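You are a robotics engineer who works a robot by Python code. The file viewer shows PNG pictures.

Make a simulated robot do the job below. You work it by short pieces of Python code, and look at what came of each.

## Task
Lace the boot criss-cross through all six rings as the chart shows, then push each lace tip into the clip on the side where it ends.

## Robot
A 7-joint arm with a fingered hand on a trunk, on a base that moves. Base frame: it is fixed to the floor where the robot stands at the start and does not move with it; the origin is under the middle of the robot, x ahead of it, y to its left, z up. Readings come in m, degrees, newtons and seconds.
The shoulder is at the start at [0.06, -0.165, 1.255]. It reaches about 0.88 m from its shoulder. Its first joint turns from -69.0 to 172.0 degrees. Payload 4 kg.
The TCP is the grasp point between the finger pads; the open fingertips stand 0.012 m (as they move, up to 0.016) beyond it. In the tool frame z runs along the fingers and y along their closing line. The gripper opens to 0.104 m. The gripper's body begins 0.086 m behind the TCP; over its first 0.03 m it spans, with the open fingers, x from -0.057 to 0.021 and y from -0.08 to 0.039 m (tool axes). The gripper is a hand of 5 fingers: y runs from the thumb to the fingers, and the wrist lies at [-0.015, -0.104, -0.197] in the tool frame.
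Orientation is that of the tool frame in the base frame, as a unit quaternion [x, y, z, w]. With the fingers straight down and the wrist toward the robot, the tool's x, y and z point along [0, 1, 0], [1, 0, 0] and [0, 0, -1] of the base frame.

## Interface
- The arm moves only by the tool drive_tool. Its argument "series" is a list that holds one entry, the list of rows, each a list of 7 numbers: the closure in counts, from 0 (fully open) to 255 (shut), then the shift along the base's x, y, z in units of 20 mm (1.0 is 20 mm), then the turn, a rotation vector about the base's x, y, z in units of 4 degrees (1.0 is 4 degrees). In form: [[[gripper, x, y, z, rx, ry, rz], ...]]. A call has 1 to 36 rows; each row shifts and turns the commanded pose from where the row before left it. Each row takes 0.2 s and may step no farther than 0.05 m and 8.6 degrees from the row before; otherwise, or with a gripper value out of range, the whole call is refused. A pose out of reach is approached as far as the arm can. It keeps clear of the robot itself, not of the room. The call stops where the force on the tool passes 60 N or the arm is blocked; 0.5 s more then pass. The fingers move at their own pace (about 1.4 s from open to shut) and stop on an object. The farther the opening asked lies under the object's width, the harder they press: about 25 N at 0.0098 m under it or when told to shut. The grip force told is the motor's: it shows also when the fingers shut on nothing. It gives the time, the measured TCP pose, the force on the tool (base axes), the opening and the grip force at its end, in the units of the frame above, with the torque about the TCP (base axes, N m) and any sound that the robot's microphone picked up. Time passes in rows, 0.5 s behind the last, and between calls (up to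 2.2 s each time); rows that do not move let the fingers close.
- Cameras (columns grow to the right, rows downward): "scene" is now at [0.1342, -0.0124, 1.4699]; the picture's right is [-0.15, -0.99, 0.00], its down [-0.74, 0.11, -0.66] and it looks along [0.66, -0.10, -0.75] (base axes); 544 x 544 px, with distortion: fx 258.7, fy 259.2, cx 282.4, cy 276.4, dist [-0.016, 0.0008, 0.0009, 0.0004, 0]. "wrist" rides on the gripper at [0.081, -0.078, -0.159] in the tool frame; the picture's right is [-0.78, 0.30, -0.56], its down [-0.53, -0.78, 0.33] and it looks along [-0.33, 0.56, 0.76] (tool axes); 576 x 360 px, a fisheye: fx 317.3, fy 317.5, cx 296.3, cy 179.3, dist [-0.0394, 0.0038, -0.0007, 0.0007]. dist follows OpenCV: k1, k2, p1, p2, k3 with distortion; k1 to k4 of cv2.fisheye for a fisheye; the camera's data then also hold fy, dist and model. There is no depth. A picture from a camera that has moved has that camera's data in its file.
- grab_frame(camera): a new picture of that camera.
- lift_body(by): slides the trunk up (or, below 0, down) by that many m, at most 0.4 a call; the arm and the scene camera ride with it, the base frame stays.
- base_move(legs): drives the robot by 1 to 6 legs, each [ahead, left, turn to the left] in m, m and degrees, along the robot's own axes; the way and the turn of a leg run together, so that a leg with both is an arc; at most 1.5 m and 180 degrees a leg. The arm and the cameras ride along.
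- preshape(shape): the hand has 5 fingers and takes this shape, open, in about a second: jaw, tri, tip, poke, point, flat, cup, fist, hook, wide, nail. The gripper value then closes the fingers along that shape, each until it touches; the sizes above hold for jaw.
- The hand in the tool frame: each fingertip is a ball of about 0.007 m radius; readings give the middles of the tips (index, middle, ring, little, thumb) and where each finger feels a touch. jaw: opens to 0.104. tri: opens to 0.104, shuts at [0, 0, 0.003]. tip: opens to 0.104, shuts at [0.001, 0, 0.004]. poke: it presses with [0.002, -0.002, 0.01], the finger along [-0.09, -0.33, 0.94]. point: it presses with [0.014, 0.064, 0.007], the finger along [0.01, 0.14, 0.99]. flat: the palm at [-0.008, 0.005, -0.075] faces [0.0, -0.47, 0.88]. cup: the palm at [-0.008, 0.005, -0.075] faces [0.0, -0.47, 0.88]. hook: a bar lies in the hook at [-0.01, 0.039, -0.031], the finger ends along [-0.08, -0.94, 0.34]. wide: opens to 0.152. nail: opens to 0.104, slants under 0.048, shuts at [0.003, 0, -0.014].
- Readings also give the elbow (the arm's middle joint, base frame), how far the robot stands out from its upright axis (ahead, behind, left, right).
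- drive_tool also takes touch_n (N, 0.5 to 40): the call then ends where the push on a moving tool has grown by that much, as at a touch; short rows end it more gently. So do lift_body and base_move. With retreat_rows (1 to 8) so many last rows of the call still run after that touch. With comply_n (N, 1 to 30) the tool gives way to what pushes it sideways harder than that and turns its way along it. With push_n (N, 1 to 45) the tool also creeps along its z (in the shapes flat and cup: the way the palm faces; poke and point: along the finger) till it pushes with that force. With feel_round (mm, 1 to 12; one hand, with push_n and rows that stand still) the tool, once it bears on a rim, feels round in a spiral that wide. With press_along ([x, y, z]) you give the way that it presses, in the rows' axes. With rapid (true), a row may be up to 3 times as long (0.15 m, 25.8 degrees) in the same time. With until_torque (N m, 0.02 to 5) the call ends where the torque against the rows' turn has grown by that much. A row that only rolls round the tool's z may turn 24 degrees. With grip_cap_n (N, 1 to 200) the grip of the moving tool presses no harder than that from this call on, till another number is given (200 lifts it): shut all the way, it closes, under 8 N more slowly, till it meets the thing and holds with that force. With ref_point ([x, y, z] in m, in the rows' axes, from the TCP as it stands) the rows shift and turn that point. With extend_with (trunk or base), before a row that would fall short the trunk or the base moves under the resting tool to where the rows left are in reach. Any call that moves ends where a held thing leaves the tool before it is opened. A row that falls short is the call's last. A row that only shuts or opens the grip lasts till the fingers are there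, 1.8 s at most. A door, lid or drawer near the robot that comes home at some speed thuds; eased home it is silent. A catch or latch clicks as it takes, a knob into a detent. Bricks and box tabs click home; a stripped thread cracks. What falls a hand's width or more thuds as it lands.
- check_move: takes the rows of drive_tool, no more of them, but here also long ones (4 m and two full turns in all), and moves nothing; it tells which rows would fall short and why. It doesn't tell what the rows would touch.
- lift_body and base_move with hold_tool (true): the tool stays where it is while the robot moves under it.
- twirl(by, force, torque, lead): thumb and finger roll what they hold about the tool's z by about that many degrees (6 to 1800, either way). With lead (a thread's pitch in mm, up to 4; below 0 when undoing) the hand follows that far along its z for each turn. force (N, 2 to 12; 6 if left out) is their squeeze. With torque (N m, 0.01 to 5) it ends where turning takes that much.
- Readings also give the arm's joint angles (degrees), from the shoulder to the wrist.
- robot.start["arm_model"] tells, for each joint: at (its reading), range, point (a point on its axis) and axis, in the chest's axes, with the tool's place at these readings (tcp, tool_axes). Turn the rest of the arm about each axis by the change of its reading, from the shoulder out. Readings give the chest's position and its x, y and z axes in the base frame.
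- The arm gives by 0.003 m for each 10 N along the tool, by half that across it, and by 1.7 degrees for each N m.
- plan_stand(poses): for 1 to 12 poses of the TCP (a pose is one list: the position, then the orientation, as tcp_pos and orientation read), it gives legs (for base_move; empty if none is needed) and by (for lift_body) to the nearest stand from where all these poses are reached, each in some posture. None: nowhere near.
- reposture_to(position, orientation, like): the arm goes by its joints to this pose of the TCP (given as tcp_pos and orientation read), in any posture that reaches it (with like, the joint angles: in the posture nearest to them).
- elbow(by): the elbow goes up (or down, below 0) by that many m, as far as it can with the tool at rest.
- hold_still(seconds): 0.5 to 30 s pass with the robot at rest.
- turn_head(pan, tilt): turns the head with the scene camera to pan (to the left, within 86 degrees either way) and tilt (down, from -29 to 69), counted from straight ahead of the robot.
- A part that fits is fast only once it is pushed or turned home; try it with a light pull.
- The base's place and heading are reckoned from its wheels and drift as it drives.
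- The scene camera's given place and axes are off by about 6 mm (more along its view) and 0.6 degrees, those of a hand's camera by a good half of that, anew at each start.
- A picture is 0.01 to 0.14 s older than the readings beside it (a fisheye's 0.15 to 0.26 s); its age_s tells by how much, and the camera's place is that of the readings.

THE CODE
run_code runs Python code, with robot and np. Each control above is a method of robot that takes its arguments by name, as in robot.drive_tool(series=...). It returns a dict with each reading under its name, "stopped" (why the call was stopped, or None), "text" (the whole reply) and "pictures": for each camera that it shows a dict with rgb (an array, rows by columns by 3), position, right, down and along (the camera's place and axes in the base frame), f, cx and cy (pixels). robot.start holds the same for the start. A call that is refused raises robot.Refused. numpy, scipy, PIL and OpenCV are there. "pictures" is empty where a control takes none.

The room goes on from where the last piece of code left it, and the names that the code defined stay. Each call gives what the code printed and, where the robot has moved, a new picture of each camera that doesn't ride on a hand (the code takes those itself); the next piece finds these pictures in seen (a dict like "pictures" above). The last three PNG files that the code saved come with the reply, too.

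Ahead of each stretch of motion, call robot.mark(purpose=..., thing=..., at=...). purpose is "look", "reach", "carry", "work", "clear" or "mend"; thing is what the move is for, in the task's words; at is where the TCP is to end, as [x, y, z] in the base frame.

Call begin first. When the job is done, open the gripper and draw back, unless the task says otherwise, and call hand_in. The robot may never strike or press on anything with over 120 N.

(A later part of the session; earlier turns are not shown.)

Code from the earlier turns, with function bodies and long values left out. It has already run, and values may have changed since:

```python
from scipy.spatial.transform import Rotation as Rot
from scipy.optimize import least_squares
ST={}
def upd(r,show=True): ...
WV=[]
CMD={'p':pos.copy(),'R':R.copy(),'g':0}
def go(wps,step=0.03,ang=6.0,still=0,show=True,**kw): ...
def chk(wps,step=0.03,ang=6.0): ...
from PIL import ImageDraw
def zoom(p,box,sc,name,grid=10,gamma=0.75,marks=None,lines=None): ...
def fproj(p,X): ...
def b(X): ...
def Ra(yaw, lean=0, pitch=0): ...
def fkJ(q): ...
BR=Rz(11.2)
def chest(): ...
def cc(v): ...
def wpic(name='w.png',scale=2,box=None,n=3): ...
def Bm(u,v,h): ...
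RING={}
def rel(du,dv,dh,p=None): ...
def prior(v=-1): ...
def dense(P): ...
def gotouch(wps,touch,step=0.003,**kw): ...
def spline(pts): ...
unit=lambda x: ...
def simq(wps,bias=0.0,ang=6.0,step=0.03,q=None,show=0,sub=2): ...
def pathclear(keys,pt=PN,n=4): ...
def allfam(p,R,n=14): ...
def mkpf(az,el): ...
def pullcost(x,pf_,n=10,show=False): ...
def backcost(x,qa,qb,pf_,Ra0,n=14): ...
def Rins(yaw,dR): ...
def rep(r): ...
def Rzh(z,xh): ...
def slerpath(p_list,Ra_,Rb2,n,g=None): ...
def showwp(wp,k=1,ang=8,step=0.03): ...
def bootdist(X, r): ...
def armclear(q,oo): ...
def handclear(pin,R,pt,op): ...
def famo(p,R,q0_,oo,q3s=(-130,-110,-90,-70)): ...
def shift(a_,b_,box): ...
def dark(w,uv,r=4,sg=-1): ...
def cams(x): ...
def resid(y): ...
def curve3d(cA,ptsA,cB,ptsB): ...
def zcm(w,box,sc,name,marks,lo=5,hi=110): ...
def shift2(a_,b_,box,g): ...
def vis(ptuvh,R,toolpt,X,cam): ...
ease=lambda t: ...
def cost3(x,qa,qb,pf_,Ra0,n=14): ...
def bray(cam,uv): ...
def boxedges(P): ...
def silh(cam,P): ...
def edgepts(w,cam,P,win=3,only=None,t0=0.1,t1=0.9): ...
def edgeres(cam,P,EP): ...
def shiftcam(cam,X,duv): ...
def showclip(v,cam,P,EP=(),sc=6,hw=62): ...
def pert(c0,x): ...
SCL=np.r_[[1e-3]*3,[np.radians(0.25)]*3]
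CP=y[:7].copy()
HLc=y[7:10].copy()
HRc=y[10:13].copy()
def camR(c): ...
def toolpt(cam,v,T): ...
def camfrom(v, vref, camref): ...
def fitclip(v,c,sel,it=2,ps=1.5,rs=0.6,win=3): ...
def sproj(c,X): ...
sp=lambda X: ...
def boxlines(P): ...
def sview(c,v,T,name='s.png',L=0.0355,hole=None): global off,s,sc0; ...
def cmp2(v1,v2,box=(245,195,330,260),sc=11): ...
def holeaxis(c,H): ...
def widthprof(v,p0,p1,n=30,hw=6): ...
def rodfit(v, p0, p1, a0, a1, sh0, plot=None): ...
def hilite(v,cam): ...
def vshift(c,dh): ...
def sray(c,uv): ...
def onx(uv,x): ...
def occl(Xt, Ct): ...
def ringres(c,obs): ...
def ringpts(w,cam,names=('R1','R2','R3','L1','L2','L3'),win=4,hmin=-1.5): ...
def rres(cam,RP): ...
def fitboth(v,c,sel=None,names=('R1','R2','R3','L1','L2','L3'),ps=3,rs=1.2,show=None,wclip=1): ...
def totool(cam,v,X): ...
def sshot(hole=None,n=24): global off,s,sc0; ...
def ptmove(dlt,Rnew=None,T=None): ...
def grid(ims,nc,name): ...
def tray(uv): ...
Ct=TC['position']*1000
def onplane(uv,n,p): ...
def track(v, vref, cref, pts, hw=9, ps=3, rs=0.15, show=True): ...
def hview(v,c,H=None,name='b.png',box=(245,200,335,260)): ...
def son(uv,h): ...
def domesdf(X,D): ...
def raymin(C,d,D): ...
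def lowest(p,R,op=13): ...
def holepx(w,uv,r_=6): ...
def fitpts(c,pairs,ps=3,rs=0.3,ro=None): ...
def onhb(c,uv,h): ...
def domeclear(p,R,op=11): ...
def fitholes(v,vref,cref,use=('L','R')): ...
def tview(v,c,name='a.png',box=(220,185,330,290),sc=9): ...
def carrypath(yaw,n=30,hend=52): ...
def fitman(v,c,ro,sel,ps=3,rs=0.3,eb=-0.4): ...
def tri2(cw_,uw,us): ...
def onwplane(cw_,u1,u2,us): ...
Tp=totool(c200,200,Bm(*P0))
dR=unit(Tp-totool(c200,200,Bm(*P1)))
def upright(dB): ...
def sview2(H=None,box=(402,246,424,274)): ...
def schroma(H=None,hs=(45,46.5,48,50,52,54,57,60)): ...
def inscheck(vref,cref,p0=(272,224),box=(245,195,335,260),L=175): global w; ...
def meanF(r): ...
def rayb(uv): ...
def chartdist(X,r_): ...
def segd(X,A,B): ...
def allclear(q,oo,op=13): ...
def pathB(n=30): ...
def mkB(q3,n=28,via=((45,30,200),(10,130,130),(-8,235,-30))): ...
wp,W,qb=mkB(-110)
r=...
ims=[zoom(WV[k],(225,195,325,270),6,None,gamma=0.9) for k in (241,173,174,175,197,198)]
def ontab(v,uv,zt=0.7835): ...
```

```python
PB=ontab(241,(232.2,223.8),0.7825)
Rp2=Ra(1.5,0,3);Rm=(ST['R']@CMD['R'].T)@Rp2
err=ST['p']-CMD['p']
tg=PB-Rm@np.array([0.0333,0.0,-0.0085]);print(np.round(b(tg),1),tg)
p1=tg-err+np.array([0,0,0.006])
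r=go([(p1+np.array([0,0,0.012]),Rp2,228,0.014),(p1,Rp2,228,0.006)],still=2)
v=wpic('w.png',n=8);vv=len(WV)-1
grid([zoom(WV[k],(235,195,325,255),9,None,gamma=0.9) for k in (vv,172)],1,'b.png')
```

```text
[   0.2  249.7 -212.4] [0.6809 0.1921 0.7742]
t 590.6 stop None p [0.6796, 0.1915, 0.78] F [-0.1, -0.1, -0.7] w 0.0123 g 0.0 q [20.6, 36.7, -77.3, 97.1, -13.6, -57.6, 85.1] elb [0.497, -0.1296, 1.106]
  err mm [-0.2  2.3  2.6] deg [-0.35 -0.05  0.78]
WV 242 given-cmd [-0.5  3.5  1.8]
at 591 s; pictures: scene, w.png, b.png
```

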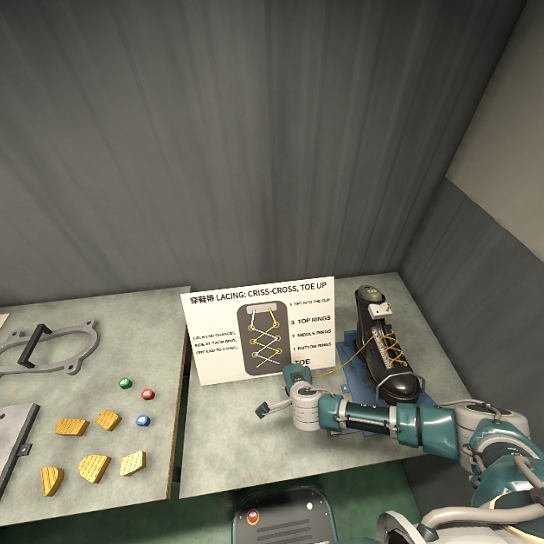

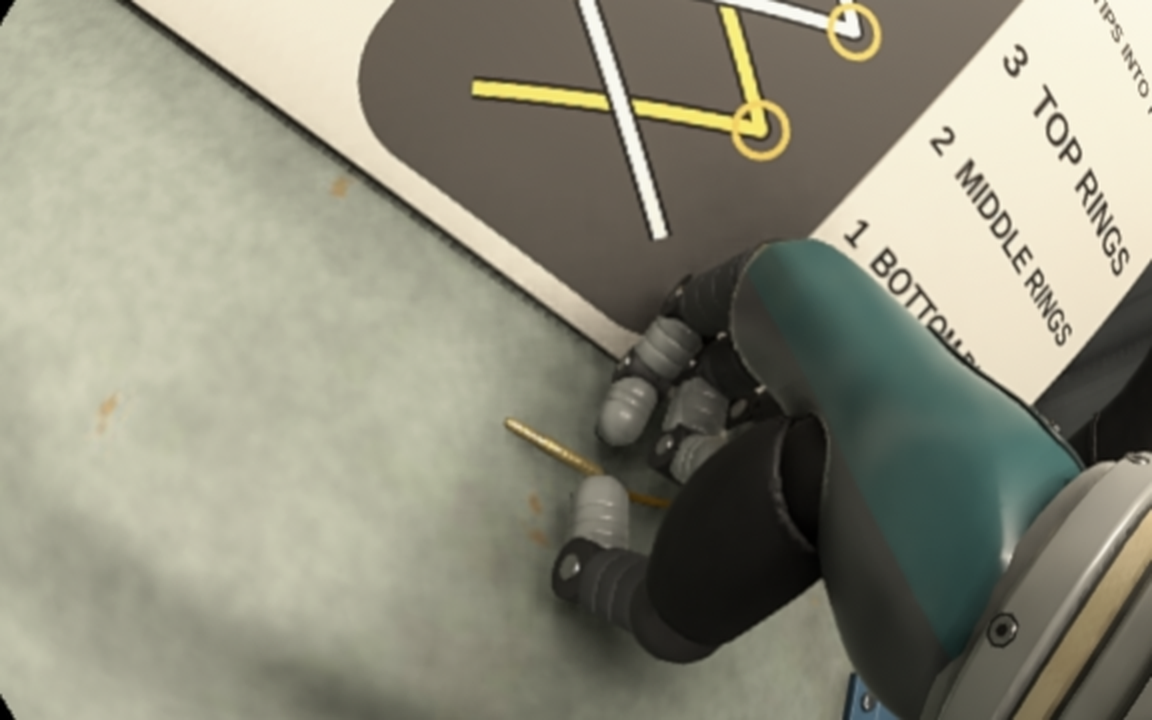

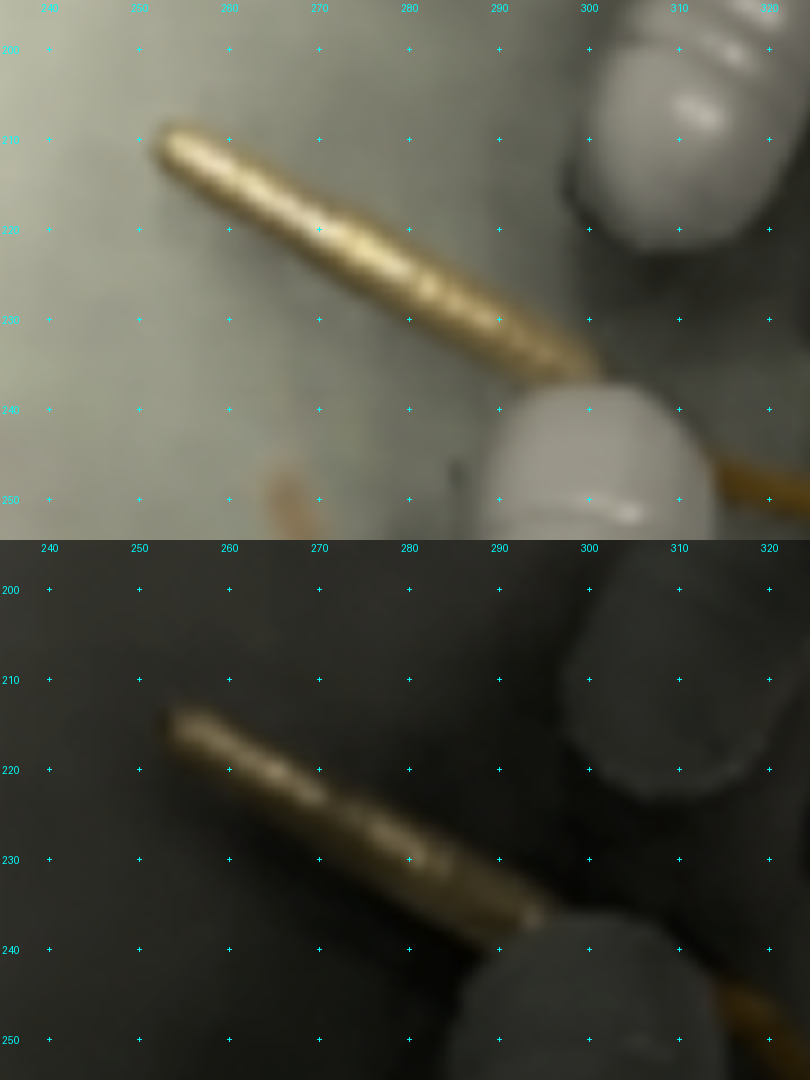

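```python
A=ontab(242,(251.6,209.3),0.7825);B_=ontab(242,(301,237),0.7825);R_=ST['R'];p_=ST['p']
print(np.round(R_.T@(A-p_)*1000,1),np.round(R_.T@(B_-p_)*1000,1))
tg=A-R_@np.array([0.0333,0.0,-0.0085]);d=tg-p_;print(np.round(d@BR*1000,1))
r=gotouch([(CMD['p']+np.array([d[0],d[1],-0.002]),CMD['R'],228,0.002),(CMD['p']+np.array([d[0],d[1],-0.0105]),CMD['R'],228,0.001)],2.0)
rep(r)
r=upd(robot.hold_still(seconds=0.5));rep(r)
v=wpic(None,n=8);vv=len(WV)-1
grid([zoom(WV[k],(235,195,325,255),9,None,gamma=0.8) for k in (vv,173)],1,'b.png')
```

```text
[32.5  0.6 -2.7] [-3.8  1.9 -2.4]
[ 0.9 -0.8 -5.7]
t 592.9 stop stopped in row 9: the force on the tool changed by as much as was asked; the commanded pose now lies on the row's line, as far along as the tool got p [0.6809, 0.191, 0.7724] F [0.5, 0.4, 0.4] w 0.0124 g 0.0 q [20.4, 36.1, -77.2, 95.5, -14.0, -56.6, 85.3] elb [0.4966, -0.1253, 1.1058]
    moment: [0.0, 0.02, -0.02]
    width: 0.0124
    grasp_force: 0.0
    fingertips: [[0.0029, 0.0129, -0.0134], [-0.0087, -0.0045, -0.0466], [-0.0258, -0.0073, -0.0554], [-0.0356, -0.0085, -0.0623], [0.0028, -0.0131, -0.0152]]
    touch: [-, -, -, -, [0.0021, -0.014, -0.0076]]
t 593.4 stop None p [0.6805, 0.191, 0.7727] F [-0.2, 0.2, 1.1] w 0.0124 g 0.0 q [20.4, 36.2, -77.2, 95.6, -14.0, -56.6, 85.3] elb [0.4966, -0.1253, 1.1058]
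    mean force: [0.02, -0.51, 2.19]
    moment: [-0.04, 0.01, -0.01]
    width: 0.0124
    grasp_force: 0.0
    fingertips: [[0.0029, 0.0129, -0.0134], [-0.0087, -0.0045, -0.0466], [-0.0258, -0.0073, -0.0554], [-0.0356, -0.0085, -0.0623], [0.0037, -0.0127, -0.0152]]
    touch: [-, -, -, -, [0.0026, -0.0128, -0.0072]]
WV 243 given-cmd [-0.6  1.5  1.8]
at 593 s; pictures: scene, b.png
```

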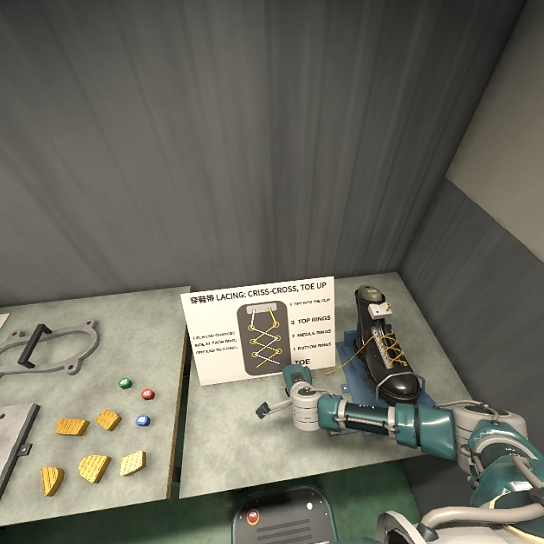

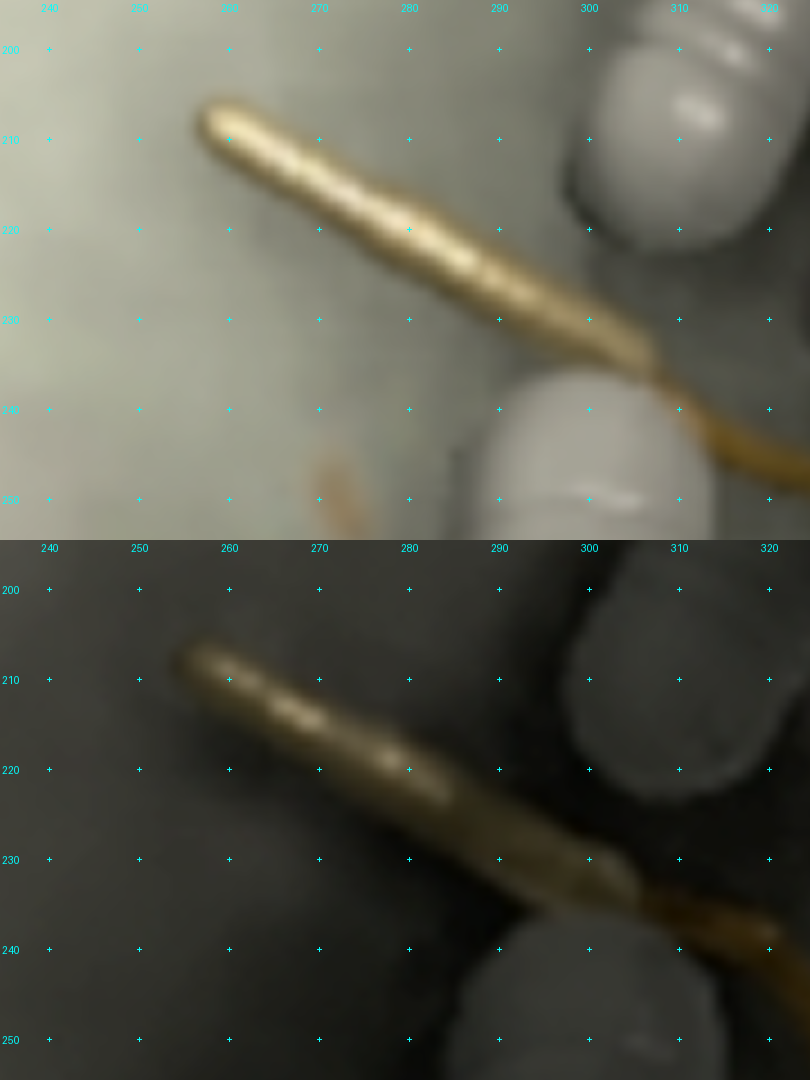

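```python
r=go([(CMD['p']+np.array([0,0,-0.0003]),CMD['R'],255)],still=5,grip_cap_n=3);rep(r)
v=wpic(None,n=6);v1=len(WV)-1
robot.mark(purpose="carry",thing="left lace tip to its clip",at=[float(x) for x in Bm(75,8,85)])
r=go([(rel(0,-1,8),CMD['R'],255,0.004),(rel(-3,-8,32),CMD['R'],255,0.008)],still=1);rep(r)
v=wpic('w.png',n=8);vv=len(WV)-1
grid([zoom(WV[k],(235,195,335,265),8,None,gamma=0.8) for k in (v1,vv)],1,'b.png')
```

```text
t 595.8 stop None p [0.681, 0.1909, 0.7725] F [0.3, -0.1, 1.8] w 0.0003 g 3.5 q [20.4, 36.1, -77.1, 95.5, -14.1, -56.5, 85.3] elb [0.4966, -0.1253, 1.1058]
  err mm [0.2 2.3 3.1] deg [-0.35 -0.05  0.78]
    mean force: [0.45, 0.05, 1.03]
    moment: [0.04, 0.01, 0.01]
    width: 0.0003
    grasp_force: 3.5
    fingertips: [[0.0038, 0.0048, -0.014], [-0.0085, -0.003, -0.0529], [-0.0251, -0.0064, -0.0611], [-0.0356, -0.0073, -0.0663], [0.0025, -0.0105, -0.0145]]
    touch: [[0.0025, -0.0004, -0.0077], -, -, -, [0.001, -0.0039, -0.0092]]
WV 244 given-cmd [-0.4  1.3  1.8]
t 597.6 stop None p [0.6786, 0.1806, 0.8027] F [-0.3, 0.6, 1.4] w 0.0 g 2.9 q [20.6, 39.9, -76.0, 102.7, -11.7, -59.8, 83.1] elb [0.4972, -0.1414, 1.1167]
  err mm [-0.8  0.4  1.3] deg [-0.35 -0.05  0.78]
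    moment: [-0.01, 0.01, -0.02]
    width: 0.0
    grasp_force: 2.9
    fingertips: [[0.0042, 0.0043, -0.0127], [-0.0085, -0.003, -0.0529], [-0.0251, -0.0064, -0.0611], [-0.0356, -0.0073, -0.0663], [0.0025, -0.0105, -0.0145]]
    touch: [[0.0007, -0.0006, -0.0098], -, -, -, [0.0013, -0.0047, -0.0092]]
WV 245 given-cmd [-1.4  2.   0.6]
at 598 s; pictures: scene, w.png, b.png
```

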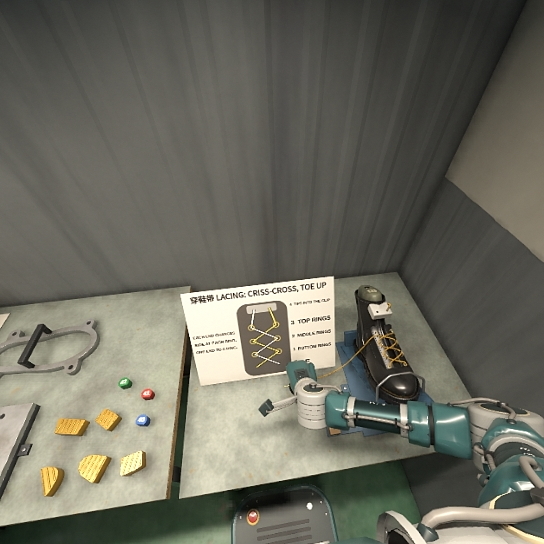

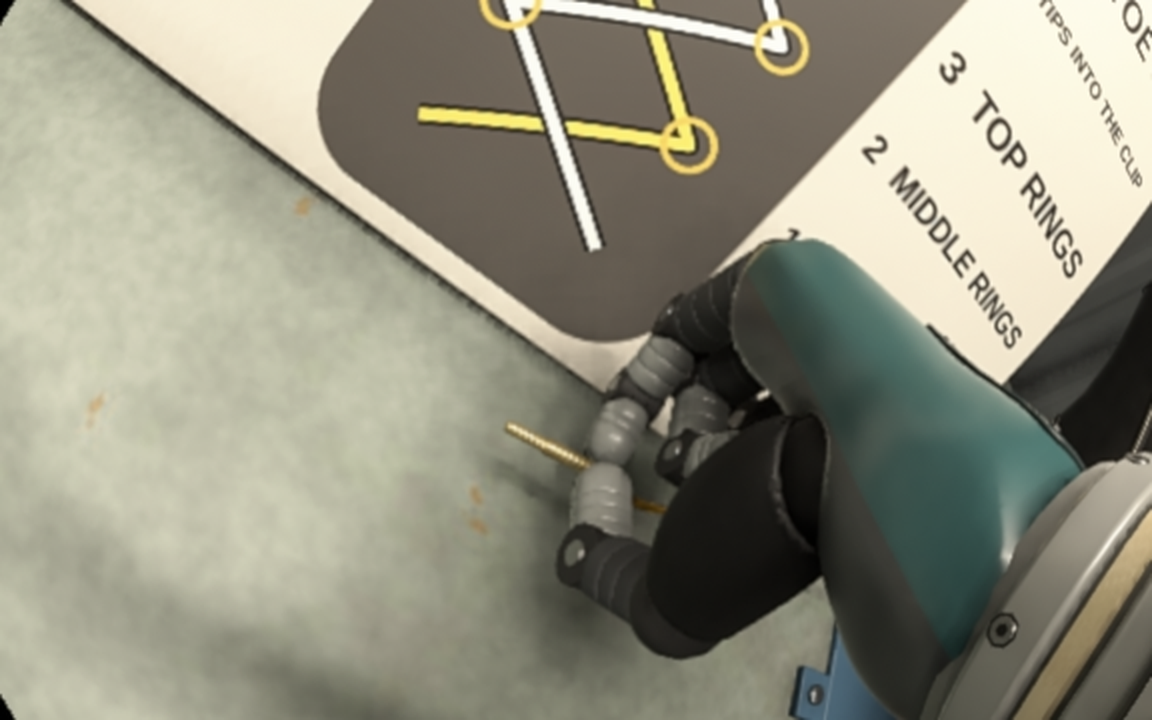

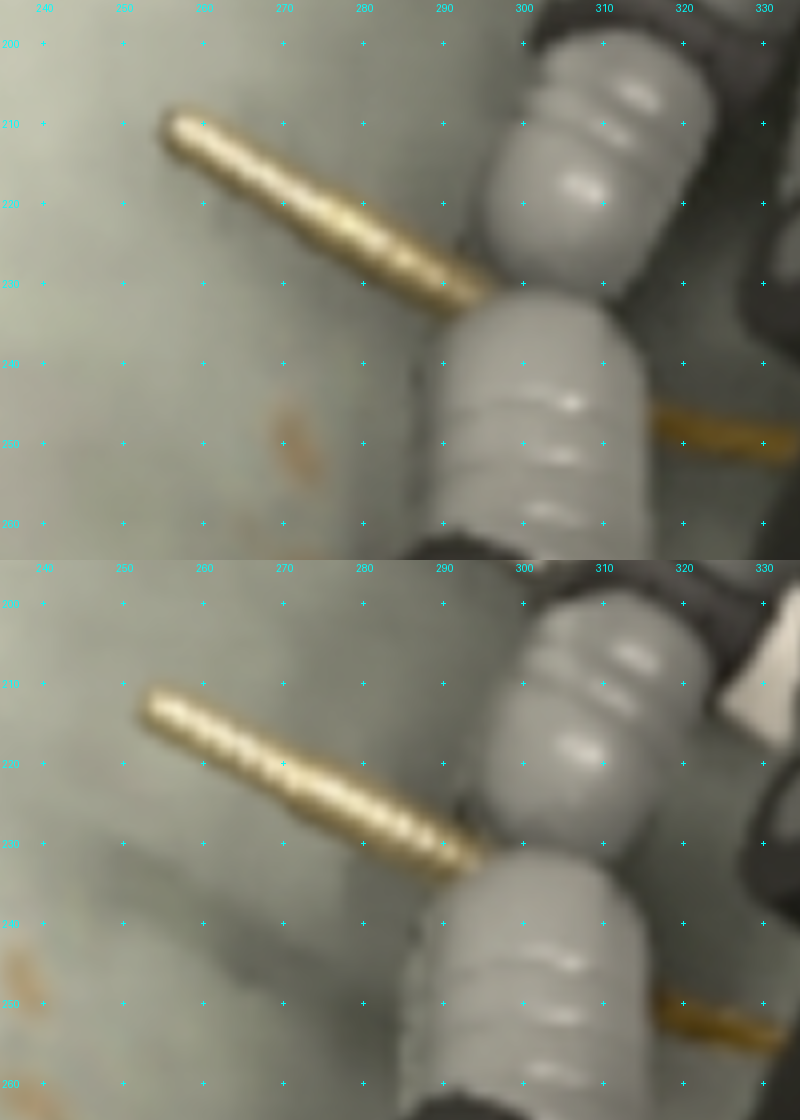

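```python
o,Rb_=chest();oo=o.copy()
PRn=np.array([0.002,-0.002,-0.0085])
Ri=Rins(33,dR)
def carryB(n=36):
    R_a=CMD['R'].copy();rv=Rot.from_matrix(Ri@R_a.T).as_rotvec();P_a=b(CMD['p']+R_a@PRn)
    f=spline([Bm(*P_a),Bm(2,200,-80),Bm(22,135,50),Bm(45,75,128),Bm(58,45,142)]);wp=[]
    for t in np.linspace(0,1,n+1)[1:]:
        s_=0.5*t+0.5*t*t*(3-2*t);a=0.3*t+0.7*t*t*(3-2*t);R_=Rot.from_rotvec(rv*a).as_matrix()@R_a;wp.append((f(s_)-R_@PRn,R_,None))
    return wp
wp=carryB();chk(wp,0.02,6)
for bias in (0,2):
    q_,em,Q=simq(wp,bias=bias,step=0.02);print('bias',bias,round(em,4),len(Q),np.abs(np.diff(Q,axis=0)).max(0).round(),np.round(q_))
    for i,q in enumerate(Q):
        if i%4==3:
            c_=allclear(q,oo);p,R,J,P=fkJ(q);print('  ',i,np.round(q).astype(int),np.round(b(oo+Rb_@p)),'g',np.round(-(Rb_@R)[2],2),armclear(q,oo),c_['boot'],c_['chart'],c_['table'])
```

```text
36 every row is in reach
fingertips at the last pose, as now bent (base frame): [[0.779, 0.013, 1.131], [0.745, 0.034, 1.145], [0.737, 0.036, 1.162], [0.733, 0.038, 1.173], [0.767, 0.004, 1.13]]
bias 0 0.0 36 [1. 1. 1. 2. 1. 3. 3.] [ 45.  64. -92. 131. -43. -94.  25.]
   3 [ 22  41 -76 107 -12 -66  80] [  -1.  227. -159.] g [ 0.08 -0.08  0.99] (61, 184) (61, 'fore') (35, 'index1') (122, 'palm')
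   7 [ 24  43 -77 113 -14 -75  74] [   2.  211. -122.] g [ 0.22 -0.12  0.97] (78, 178) (78, 'fore') (53, 'index1') (155, 'palm')
   11 [ 27  44 -79 119 -17 -85  66] [  7. 191. -78.] g [ 0.4  -0.15  0.91] (96, 173) (96, 'fore') (73, 'index0') (190, 'palm')
   15 [ 30  45 -82 124 -21 -94  57] [ 14. 168. -30.] g [ 0.58 -0.18  0.8 ] (112, 168) (112, 'fore') (93, 'index0') (207, 'cam')
   19 [  34   47  -84  128  -27 -100   46] [ 22. 143.  19.] g [ 0.74 -0.19  0.64] (127, 160) (127, 'fore') (111, 'index0') (217, 'cam')
   23 [  38   50  -87  131  -32 -103   37] [ 31. 118.  67.] g [ 0.86 -0.19  0.47] (142, 146) (142, 'fore') (128, 'index0') (228, 'cam')
   27 [  42   55  -90  133  -37 -103   29] [ 42.  91. 108.] g [ 0.94 -0.17  0.3 ] (153, 128) (144, 'palm') (140, 'index0') (237, 'cam')
   31 [ 44  60 -91 133 -41 -99  25] [ 54.  63. 132.] g [ 0.98 -0.14  0.16] (151, 110) (110, 'cam') (141, 'index1') (240, 'cam')
   35 [ 45  64 -92 131 -43 -94  25] [ 64.  39. 144.] g [ 0.99 -0.12  0.08] (142, 97) (86, 'cam') (138, 'index1') (239, 'cam')
bias 2 0.0 36 [0. 1. 1. 2. 2. 2. 3.] [ 27.  63. -71. 131. -46. -88.  19.]
   3 [ 20  41 -75 107 -12 -65  79] [  -1.  227. -159.] g [ 0.08 -0.08  0.99] (61, 185) (61, 'fore') (35, 'index1') (122, 'palm')
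   7 [ 21  42 -74 113 -14 -74  72] [   2.  211. -122.] g [ 0.22 -0.12  0.97] (78, 180) (78, 'fore') (53, 'index1') (155, 'palm')
   11 [ 23  43 -75 119 -18 -84  63] [  7. 191. -78.] g [ 0.4  -0.15  0.91] (95, 176) (95, 'fore') (73, 'index0') (190, 'palm')
   15 [ 25  44 -75 124 -24 -92  53] [ 14. 168. -30.] g [ 0.58 -0.18  0.8 ] (110, 171) (110, 'fore') (93, 'index0') (207, 'cam')
   19 [ 26  46 -76 128 -30 -98  41] [ 22. 143.  19.] g [ 0.74 -0.19  0.64] (123, 163) (123, 'fore') (111, 'index0') (217, 'cam')
   23 [ 28  49 -76 131 -36 -99  31] [ 31. 118.  67.] g [ 0.86 -0.19  0.47] (136, 150) (136, 'fore') (128, 'index0') (228, 'cam')
   27 [ 29  54 -75 133 -41 -98  23] [ 42.  91. 108.] g [ 0.94 -0.17  0.3 ] (146, 132) (144, 'palm') (140, 'index0') (237, 'cam')
   31 [ 28  59 -73 133 -45 -93  19] [ 54.  63. 132.] g [ 0.98 -0.14  0.16] (147, 113) (110, 'cam') (141, 'index1') (240, 'cam')
   35 [ 27  63 -71 131 -46 -88  19] [ 64.  39. 144.] g [ 0.99 -0.12  0.08] (139, 100) (86, 'cam') (138, 'index1') (239, 'cam')
at 598 s; pictures: scene
```

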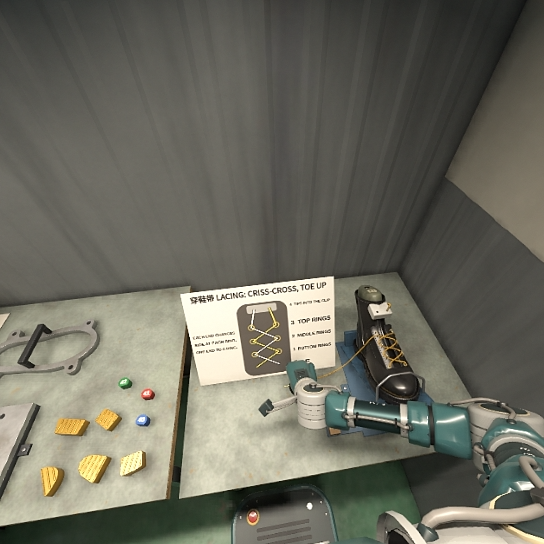

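```python
r=go(wp,step=0.02,grip_cap_n=3);rep(r)
v=wpic('w.png',n=12);vv=len(WV)-1
zoom(WV[vv],(235,195,335,265),9,'b.png',gamma=0.7)
```

```text
t 605.4 stop None p [0.7858, -0.0004, 1.1317] F [0.3, 0.3, 0.1] w 0.0 g 2.8 q [45.2, 63.9, -91.2, 131.6, -42.8, -94.9, 23.5] elb [0.5348, -0.2324, 1.2543]
  err mm [1.2 2.1 1.5] deg [-0.59  0.26 -0.09]
    moment: [0.03, -0.02, 0.01]
    width: 0.0
    grasp_force: 2.8
    fingertips: [[0.005, 0.0045, -0.0139], [-0.0083, -0.0037, -0.0537], [-0.0251, -0.0064, -0.0611], [-0.0356, -0.0073, -0.0663], [0.0025, -0.0105, -0.0145]]
    touch: [[0.003, -0.0011, -0.0087], -, -, -, [0.0029, -0.0054, -0.0082]]
WV 246 given-cmd [-0.3  1.7  2.6]
at 606 s; pictures: scene, w.png, b.png
```

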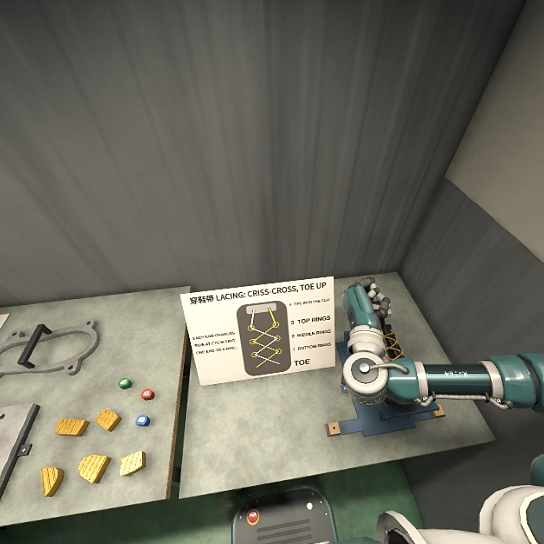

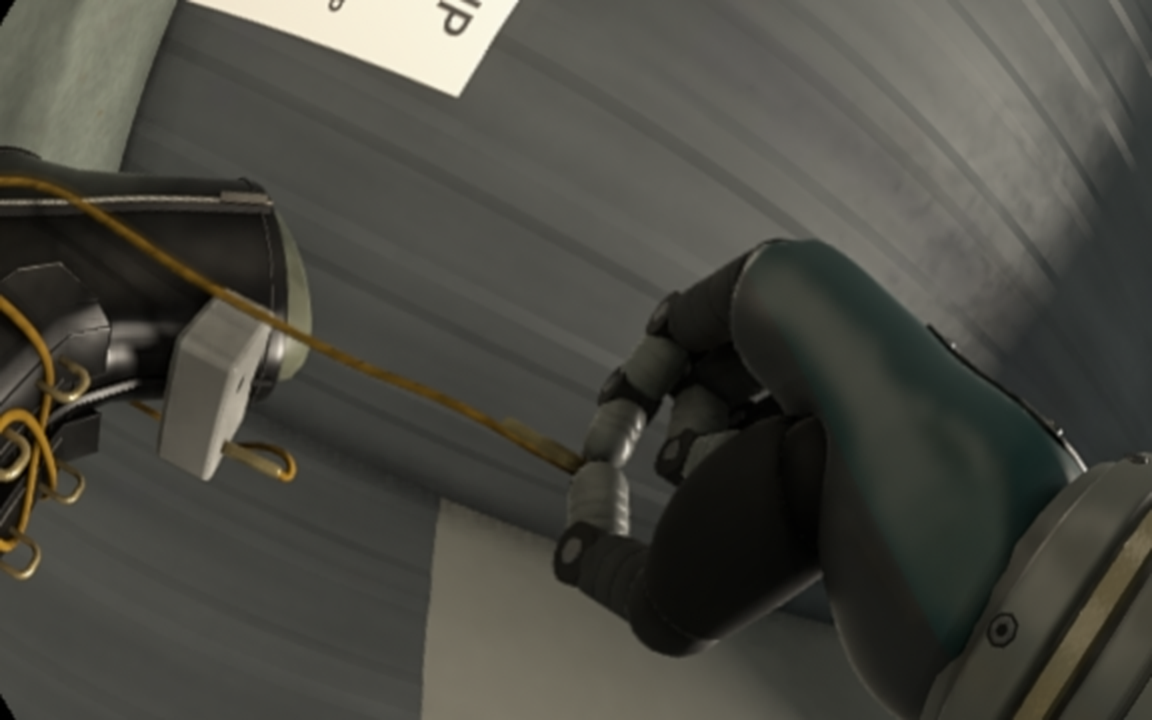

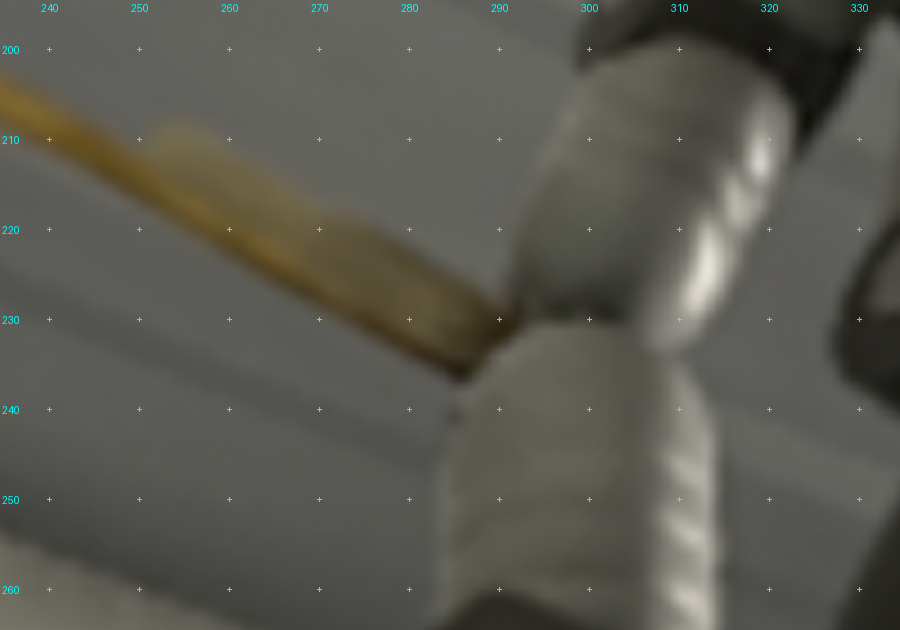

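```python
w=wpic(None,n=30);vv=len(WV)-1
def c_init(v):
    c0=cc(v);c0['position']=c0['position']+prior(v)
    return c0
c0=c_init(vv);print(np.round(b(c0['position']),1))
def showfit(v,c,box,sc,name):
    ls=[fproj(c,dense(RING[n])) for n in RING if n in ('R1','R2','R3','L1','L2','L3')]+[fproj(c,np.array([Bm(*(A+(B_-A)*t)) for t in np.linspace(0,1,5)])) for A,B_,_ in silh(c,CP).values()]
    ls+=[fproj(c,np.array([Bm(HRc[0],HRc[1],h) for h in (41.7,64.5)]))]
    return zoom(WV[v],box,sc,name,gamma=0.65,lines=ls,marks=list(fproj(c,np.array([Bm(HLc[0],HLc[1],41.7),Bm(HRc[0],HRc[1],41.7)]))))
showfit(vv,c0,(0,135,160,295),7,'b.png');print(list(silh(c0,CP).keys()))
```

```text
WV 247 given-cmd [-0.3  1.7  2.6]
[-84.  140.8  66.6]
[(0, 0, 1), (0, 1, 0), (1, 0, 0), (1, 1, 1), (2, 0, 0), (2, 1, 1)]
at 606 s; pictures: b.png
```

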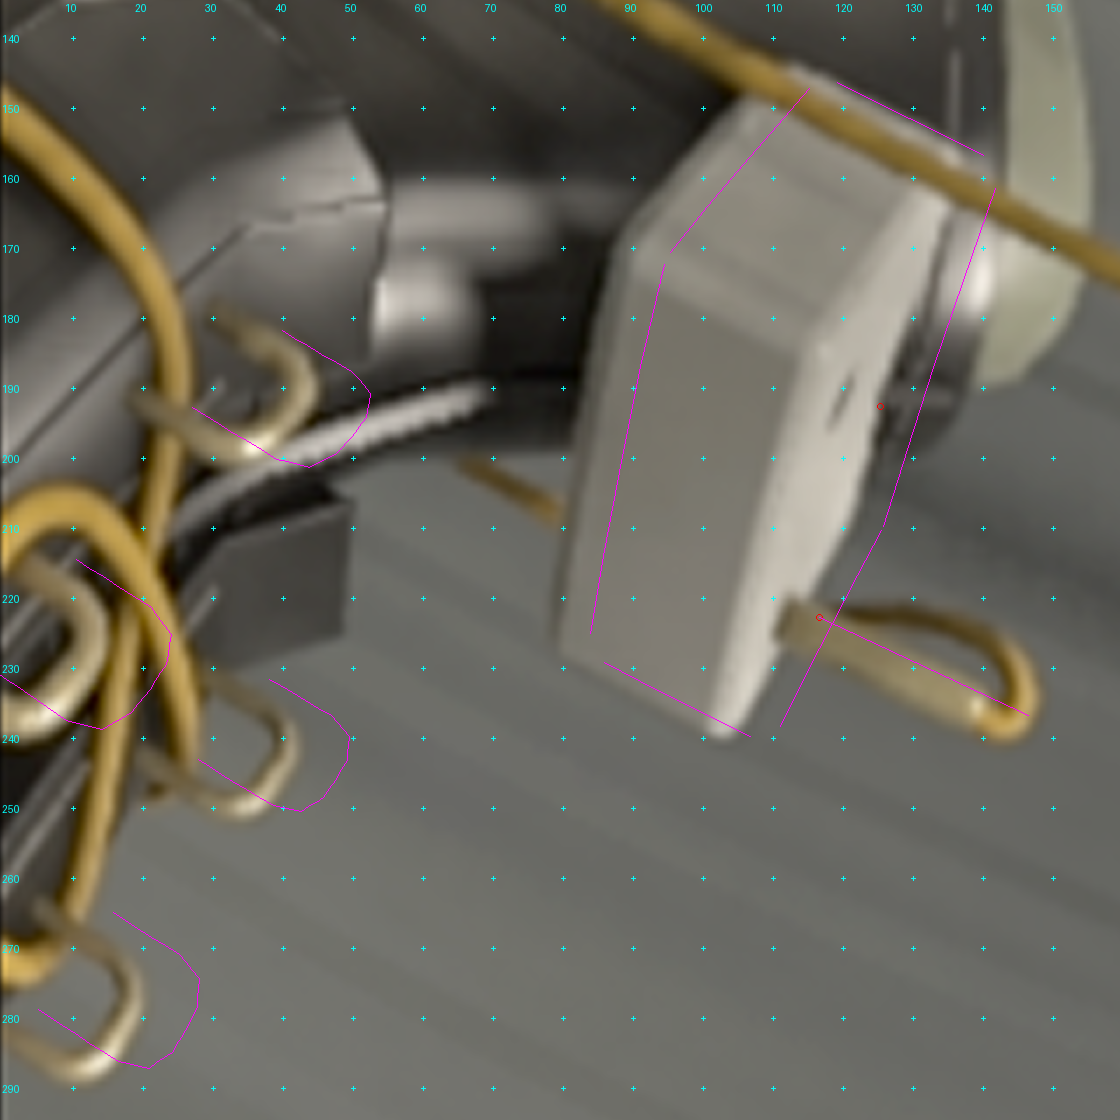

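```python
def mkro(d): return {n:{i:p for i,p in enumerate(P)} for n,P in d.items()}
ro=mkro({'L3':[(33,180.3),(42,187),(43.2,190.5),(40,197),(35.5,199),(28,196),(22,192.3)],'R3':[(33,233),(39.5,238),(40.8,241),(38,247.5),(34,249.7),(29,247.8),(22,243)],'L2':[(5,215),(12,221),(13.3,225),(11,232),(4.5,237)],'R2':[(8,266),(16,272),(18.7,277),(15.5,284.5),(11.5,287),(5,285)]})
def fitall(v,c,ro=None,pairs=(),sel=None,lines=(),ps=4,rs=0.5,eb=-0.3,wr=0.6):
    c1=c;x=np.zeros(7)
    X=np.array([p for p,_ in pairs]);U=np.array([u for _,u in pairs],float)
    def lres(cm):
        out=[]
        for A,B_,uv in lines:
            a,b2=fproj(cm,np.array([A,B_]));out.append(np.cross(unit(b2-a),np.array(uv)-a))
        return np.array(out)
    EP=[]
    for it in range(4):
        if sel and (it>0 or not(ro or pairs)): EP=edgepts(WV[v],c1,CP,2 if it>1 else 2.5,sel)
        def f(x):
            cm=pert(c,x[:6]*SCL)
            return np.r_[ringres(cm,ro)/wr if ro else [],(fproj(cm,X)-U).ravel()/0.25 if len(pairs) else [],lres(cm)/0.25,(edgeres(cm,CP,EP)-x[6])/0.5,x[:3]/ps,x[3:6]*0.25/rs,(x[6]-eb)/0.3]
        rr_=least_squares(f,x,loss='soft_l1');x=rr_.x;c1=pert(c,x[:6]*SCL)
    print('dx',np.round(x[:3]@BR,2),'rot',np.round(x[3:6]@BR*0.25,2),'eb',round(x[6],2),'cam',np.round(b(c1['position']),1))
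    if ro: print(' ring',np.round(ringres(c1,ro),1))
    if len(pairs): print(' pts',np.round((fproj(c1,X)-U).ravel(),2))
    if len(lines): print(' lines',np.round(lres(c1),2))
    if EP:
        e=edgeres(c1,CP,EP);print(' edges',{k:(round(float(np.median([r_ for (kk,_),r_ in zip(EP,e) if kk==k])),2),sum(kk==k for kk,_ in EP)) for k in set(k for k,_ in EP)})
    return c1
hp=holepx(WV[247],(120,192),4);print(hp)
selB={(1,0,0):(0.1,0.9),(2,0,0):(0.1,0.9),(0,1,0):(0.1,0.7),(0,0,1):(0.05,0.2)}
c247=fitall(247,c0,ro,[(Bm(HLc[0],HLc[1],41.7),hp)],selB)
showfit(247,c247,(0,135,160,295),7,'b.png')
```

```text
[120.2464 191.9082]
dx [ 5.37 -4.11  2.92] rot [ 0.33  0.14 -0.15] eb -0.17 cam [-78.2 136.9  70.7]
 ring [-0.2 -0.7 -0.2  1.   0.4 -0.6 -0.6 -0.8 -1.4 -1.2 -0.5 -0.2 -0.2 -0.6  0.7  0.3  0.1  0.9  0.3 -0.5 -1.2 -0.7 -0.5 -0.7 -0.1]
 pts [-0.53 -1.52]
 edges {(1, 0, 0): (-0.7, 18), (0, 0, 1): (-0.23, 3), (0, 1, 0): (0.02, 9), (2, 0, 0): (-0.21, 6)}
at 606 s; pictures: b.png
```

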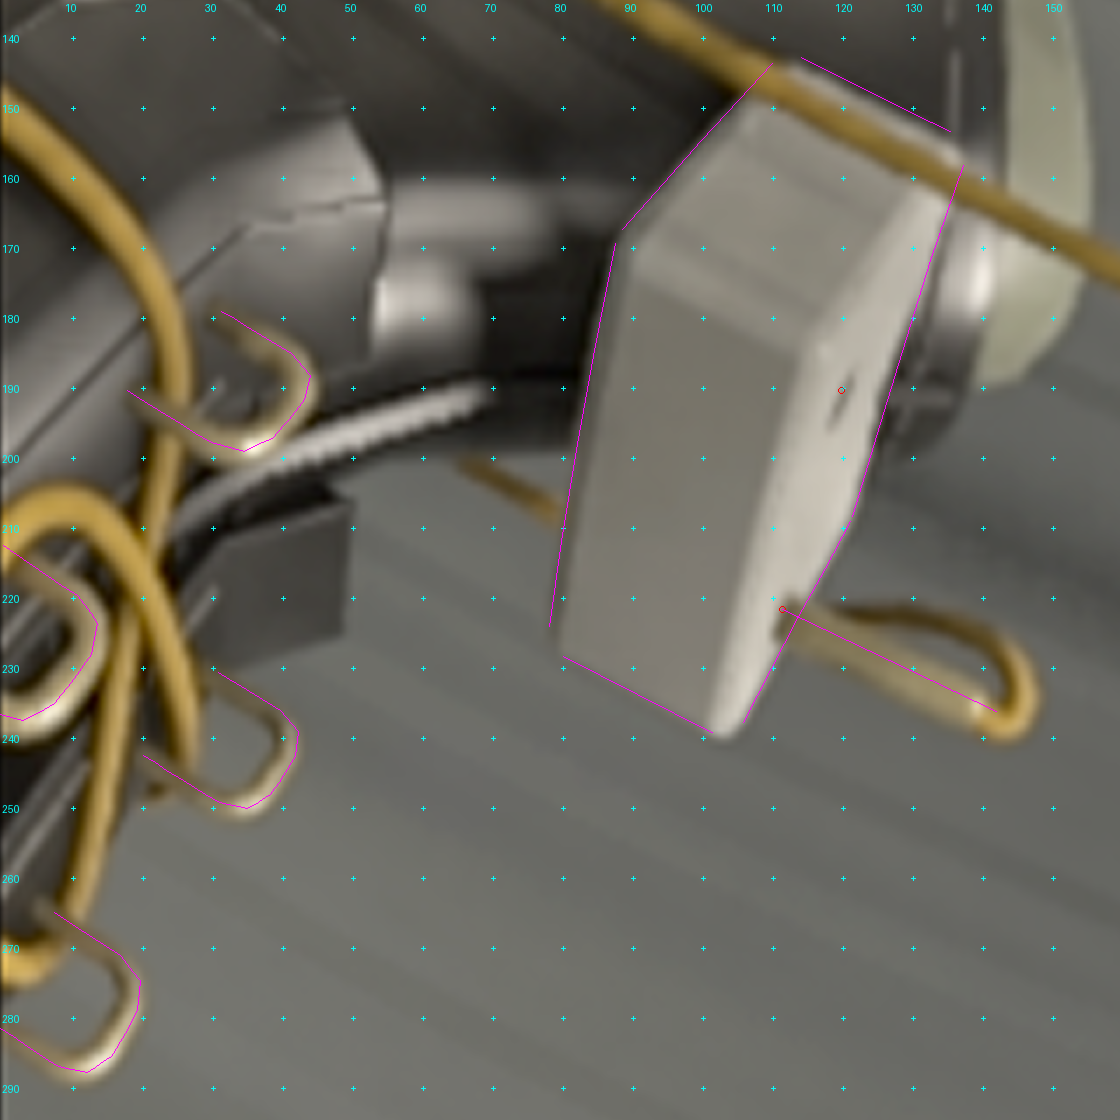

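```python
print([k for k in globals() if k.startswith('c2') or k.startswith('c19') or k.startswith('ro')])
ims=[zoom(WV[k],(238,195,318,250),7,None,gamma=0.65) for k in (200,201,202,203,204,206)]
for k,I in zip((200,201,202,203,204,206),ims): ImageDraw.Draw(I).text((200,20),'WV%d'%k,fill=(255,255,0))
grid(ims,2,'b.png')
for k in range(199,212):
    c_=globals().get('c%d'%k)
    if isinstance(c_,dict): print(k,np.round(b(c_['position']),1),'dist to hole',round(np.linalg.norm(b(c_['position'])-np.array([HRc[0],HRc[1],41.7])),1),'horiz',round(np.linalg.norm(b(c_['position'])[:2]-HRc[:2]),1),'Tp',np.round(b(toolpt(c_,k,Tp)),1))
```

```text
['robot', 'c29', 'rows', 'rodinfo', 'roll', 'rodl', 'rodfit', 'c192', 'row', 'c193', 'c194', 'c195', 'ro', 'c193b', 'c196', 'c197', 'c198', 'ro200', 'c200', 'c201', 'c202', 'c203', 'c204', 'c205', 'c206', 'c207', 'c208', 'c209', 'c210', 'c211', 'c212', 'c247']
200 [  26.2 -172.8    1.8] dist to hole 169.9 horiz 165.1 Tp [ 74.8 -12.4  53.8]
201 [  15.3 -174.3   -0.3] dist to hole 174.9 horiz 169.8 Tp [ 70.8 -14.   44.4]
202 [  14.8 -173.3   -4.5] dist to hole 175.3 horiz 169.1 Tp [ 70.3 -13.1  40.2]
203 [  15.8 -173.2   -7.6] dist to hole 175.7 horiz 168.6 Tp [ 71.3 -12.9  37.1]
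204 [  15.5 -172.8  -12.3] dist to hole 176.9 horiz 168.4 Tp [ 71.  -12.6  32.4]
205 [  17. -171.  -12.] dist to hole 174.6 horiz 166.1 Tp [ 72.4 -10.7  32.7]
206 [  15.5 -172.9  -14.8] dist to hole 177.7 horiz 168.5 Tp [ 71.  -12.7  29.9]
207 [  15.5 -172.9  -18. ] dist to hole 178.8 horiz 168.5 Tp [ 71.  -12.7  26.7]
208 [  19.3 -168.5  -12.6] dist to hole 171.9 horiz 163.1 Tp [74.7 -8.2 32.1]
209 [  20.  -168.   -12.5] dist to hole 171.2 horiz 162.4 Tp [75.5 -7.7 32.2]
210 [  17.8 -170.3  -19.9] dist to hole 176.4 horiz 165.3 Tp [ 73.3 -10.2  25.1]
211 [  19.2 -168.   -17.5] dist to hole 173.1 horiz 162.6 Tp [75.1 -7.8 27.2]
at 606 s; pictures: b.png
```

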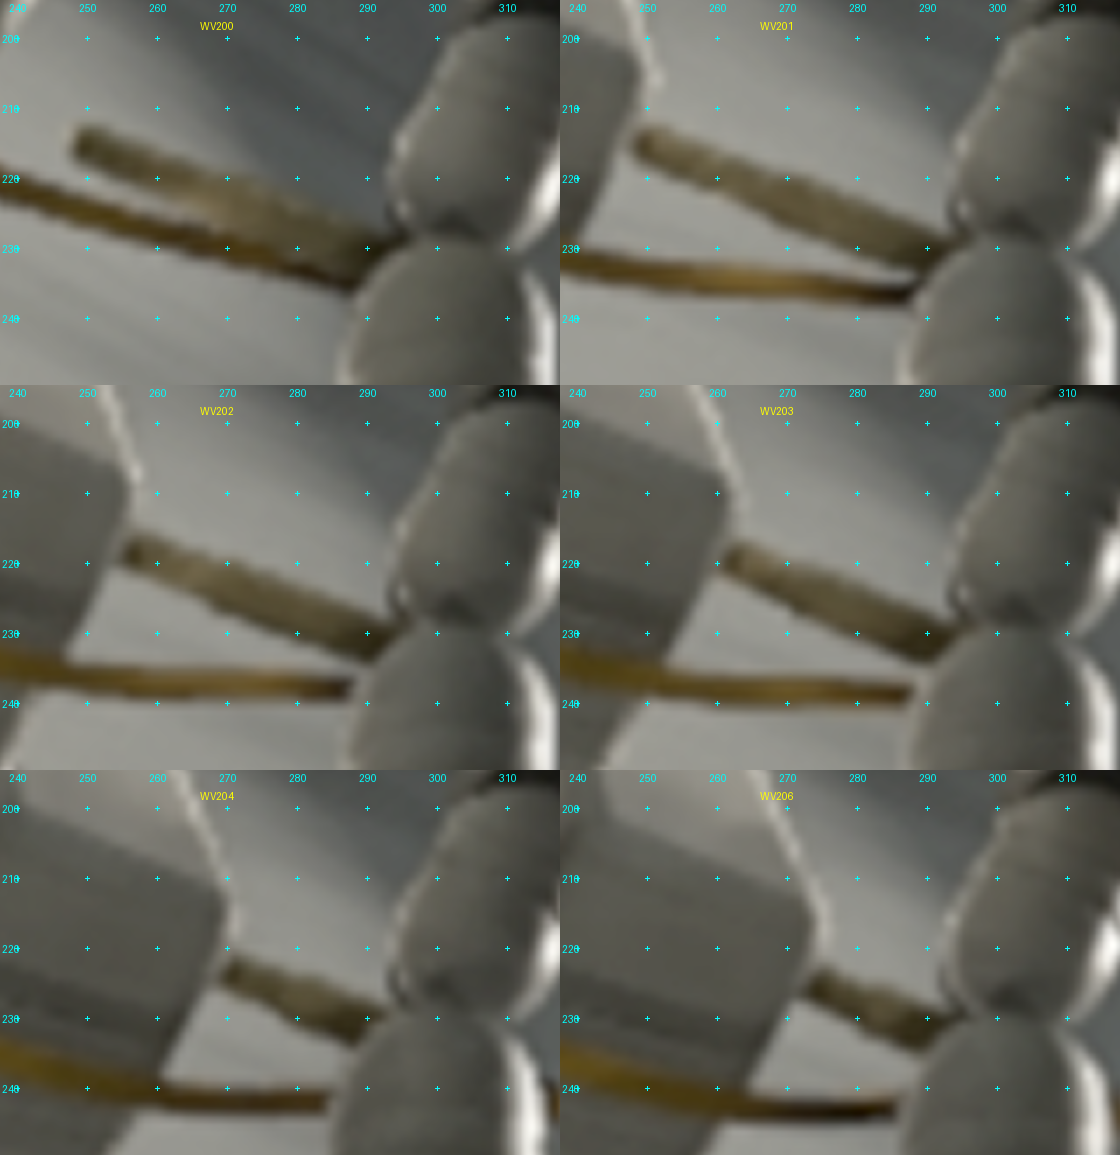

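```python
TB=Ct/1000+tray((251,209.3))*0.1765;print(np.round(TB*1000,1))
Pnow=b(toolpt(c247,247,TB));print('point now',np.round(Pnow,1),'by measured',np.round(b(ST['p']+ST['R']@TB),1))
Rn=Rins(33,unit(np.array([0.996,-0.05,0.07])))
R_a=CMD['R'].copy();rv=Rot.from_matrix(Rn@R_a.T).as_rotvec();P0=CMD['p']+R_a@TB
tgt=np.array([69.0,14.0,51.0])
f=spline([Bm(*Pnow),Bm(70,33,85),Bm(70.5,21,62),Bm(*tgt)]);wp=[]
for t in np.linspace(0,1,13)[1:]:
    s_=0.4*t+0.6*np.sin(t*np.pi/2);R_=Rot.from_rotvec(rv*s_).as_matrix()@R_a;wp.append((P0+f(s_)-Bm(*Pnow)-R_@TB,R_,None))
q_,em,Q=simq(wp,step=0.02);print(np.round(q_),em,allclear(q_,oo,0))
robot.mark(purpose="carry",thing="left lace tip to its clip",at=[float(x) for x in wp[-1][0]])
r=go(wp,step=0.02,still=1,grip_cap_n=3);rep(r)
v=wpic('w.png',n=30);vv=len(WV)-1
cI=camfrom(vv,247,c247);showfit(vv,cI,(110,150,330,320),5,'b.png')
```

```text
[34.2 -1.7 -6.9]
point now [ 65.1  44.1 115.8] by measured [ 62.3  49.5 111.5]
[ 42.  64. -94. 121. -46. -89.  31.] 2.0903860336554358e-09 {'boot': (30, 'cam'), 'chart': (105, 'index1'), 'fing': (np.float64(22.6), 'index0'), 'A': (27, 'thumb0'), 'table': (178, 'cam')}
t 609.1 stop None p [0.7957, -0.028, 1.0701] F [0.3, 0.3, 0.6] w 0.0 g 2.8 q [42.0, 64.0, -94.3, 121.9, -45.2, -89.5, 29.8] elb [0.526, -0.234, 1.2458]
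  err mm [-0.2  1.4  4.5] deg [-0.6   0.44  0.1 ]
    moment: [0.03, -0.03, 0.01]
    width: 0.0
    grasp_force: 2.8
    fingertips: [[0.005, 0.0045, -0.0139], [-0.0083, -0.0037, -0.0537], [-0.0251, -0.0064, -0.0611], [-0.0356, -0.0073, -0.0663], [0.0025, -0.0105, -0.0145]]
    touch: [[0.0028, -0.0013, -0.0086], -, -, -, [0.0037, -0.0057, -0.0088]]
WV 248 given-cmd [-0.7  1.7  3.9]
at 609 s; pictures: scene, w.png, b.png
```

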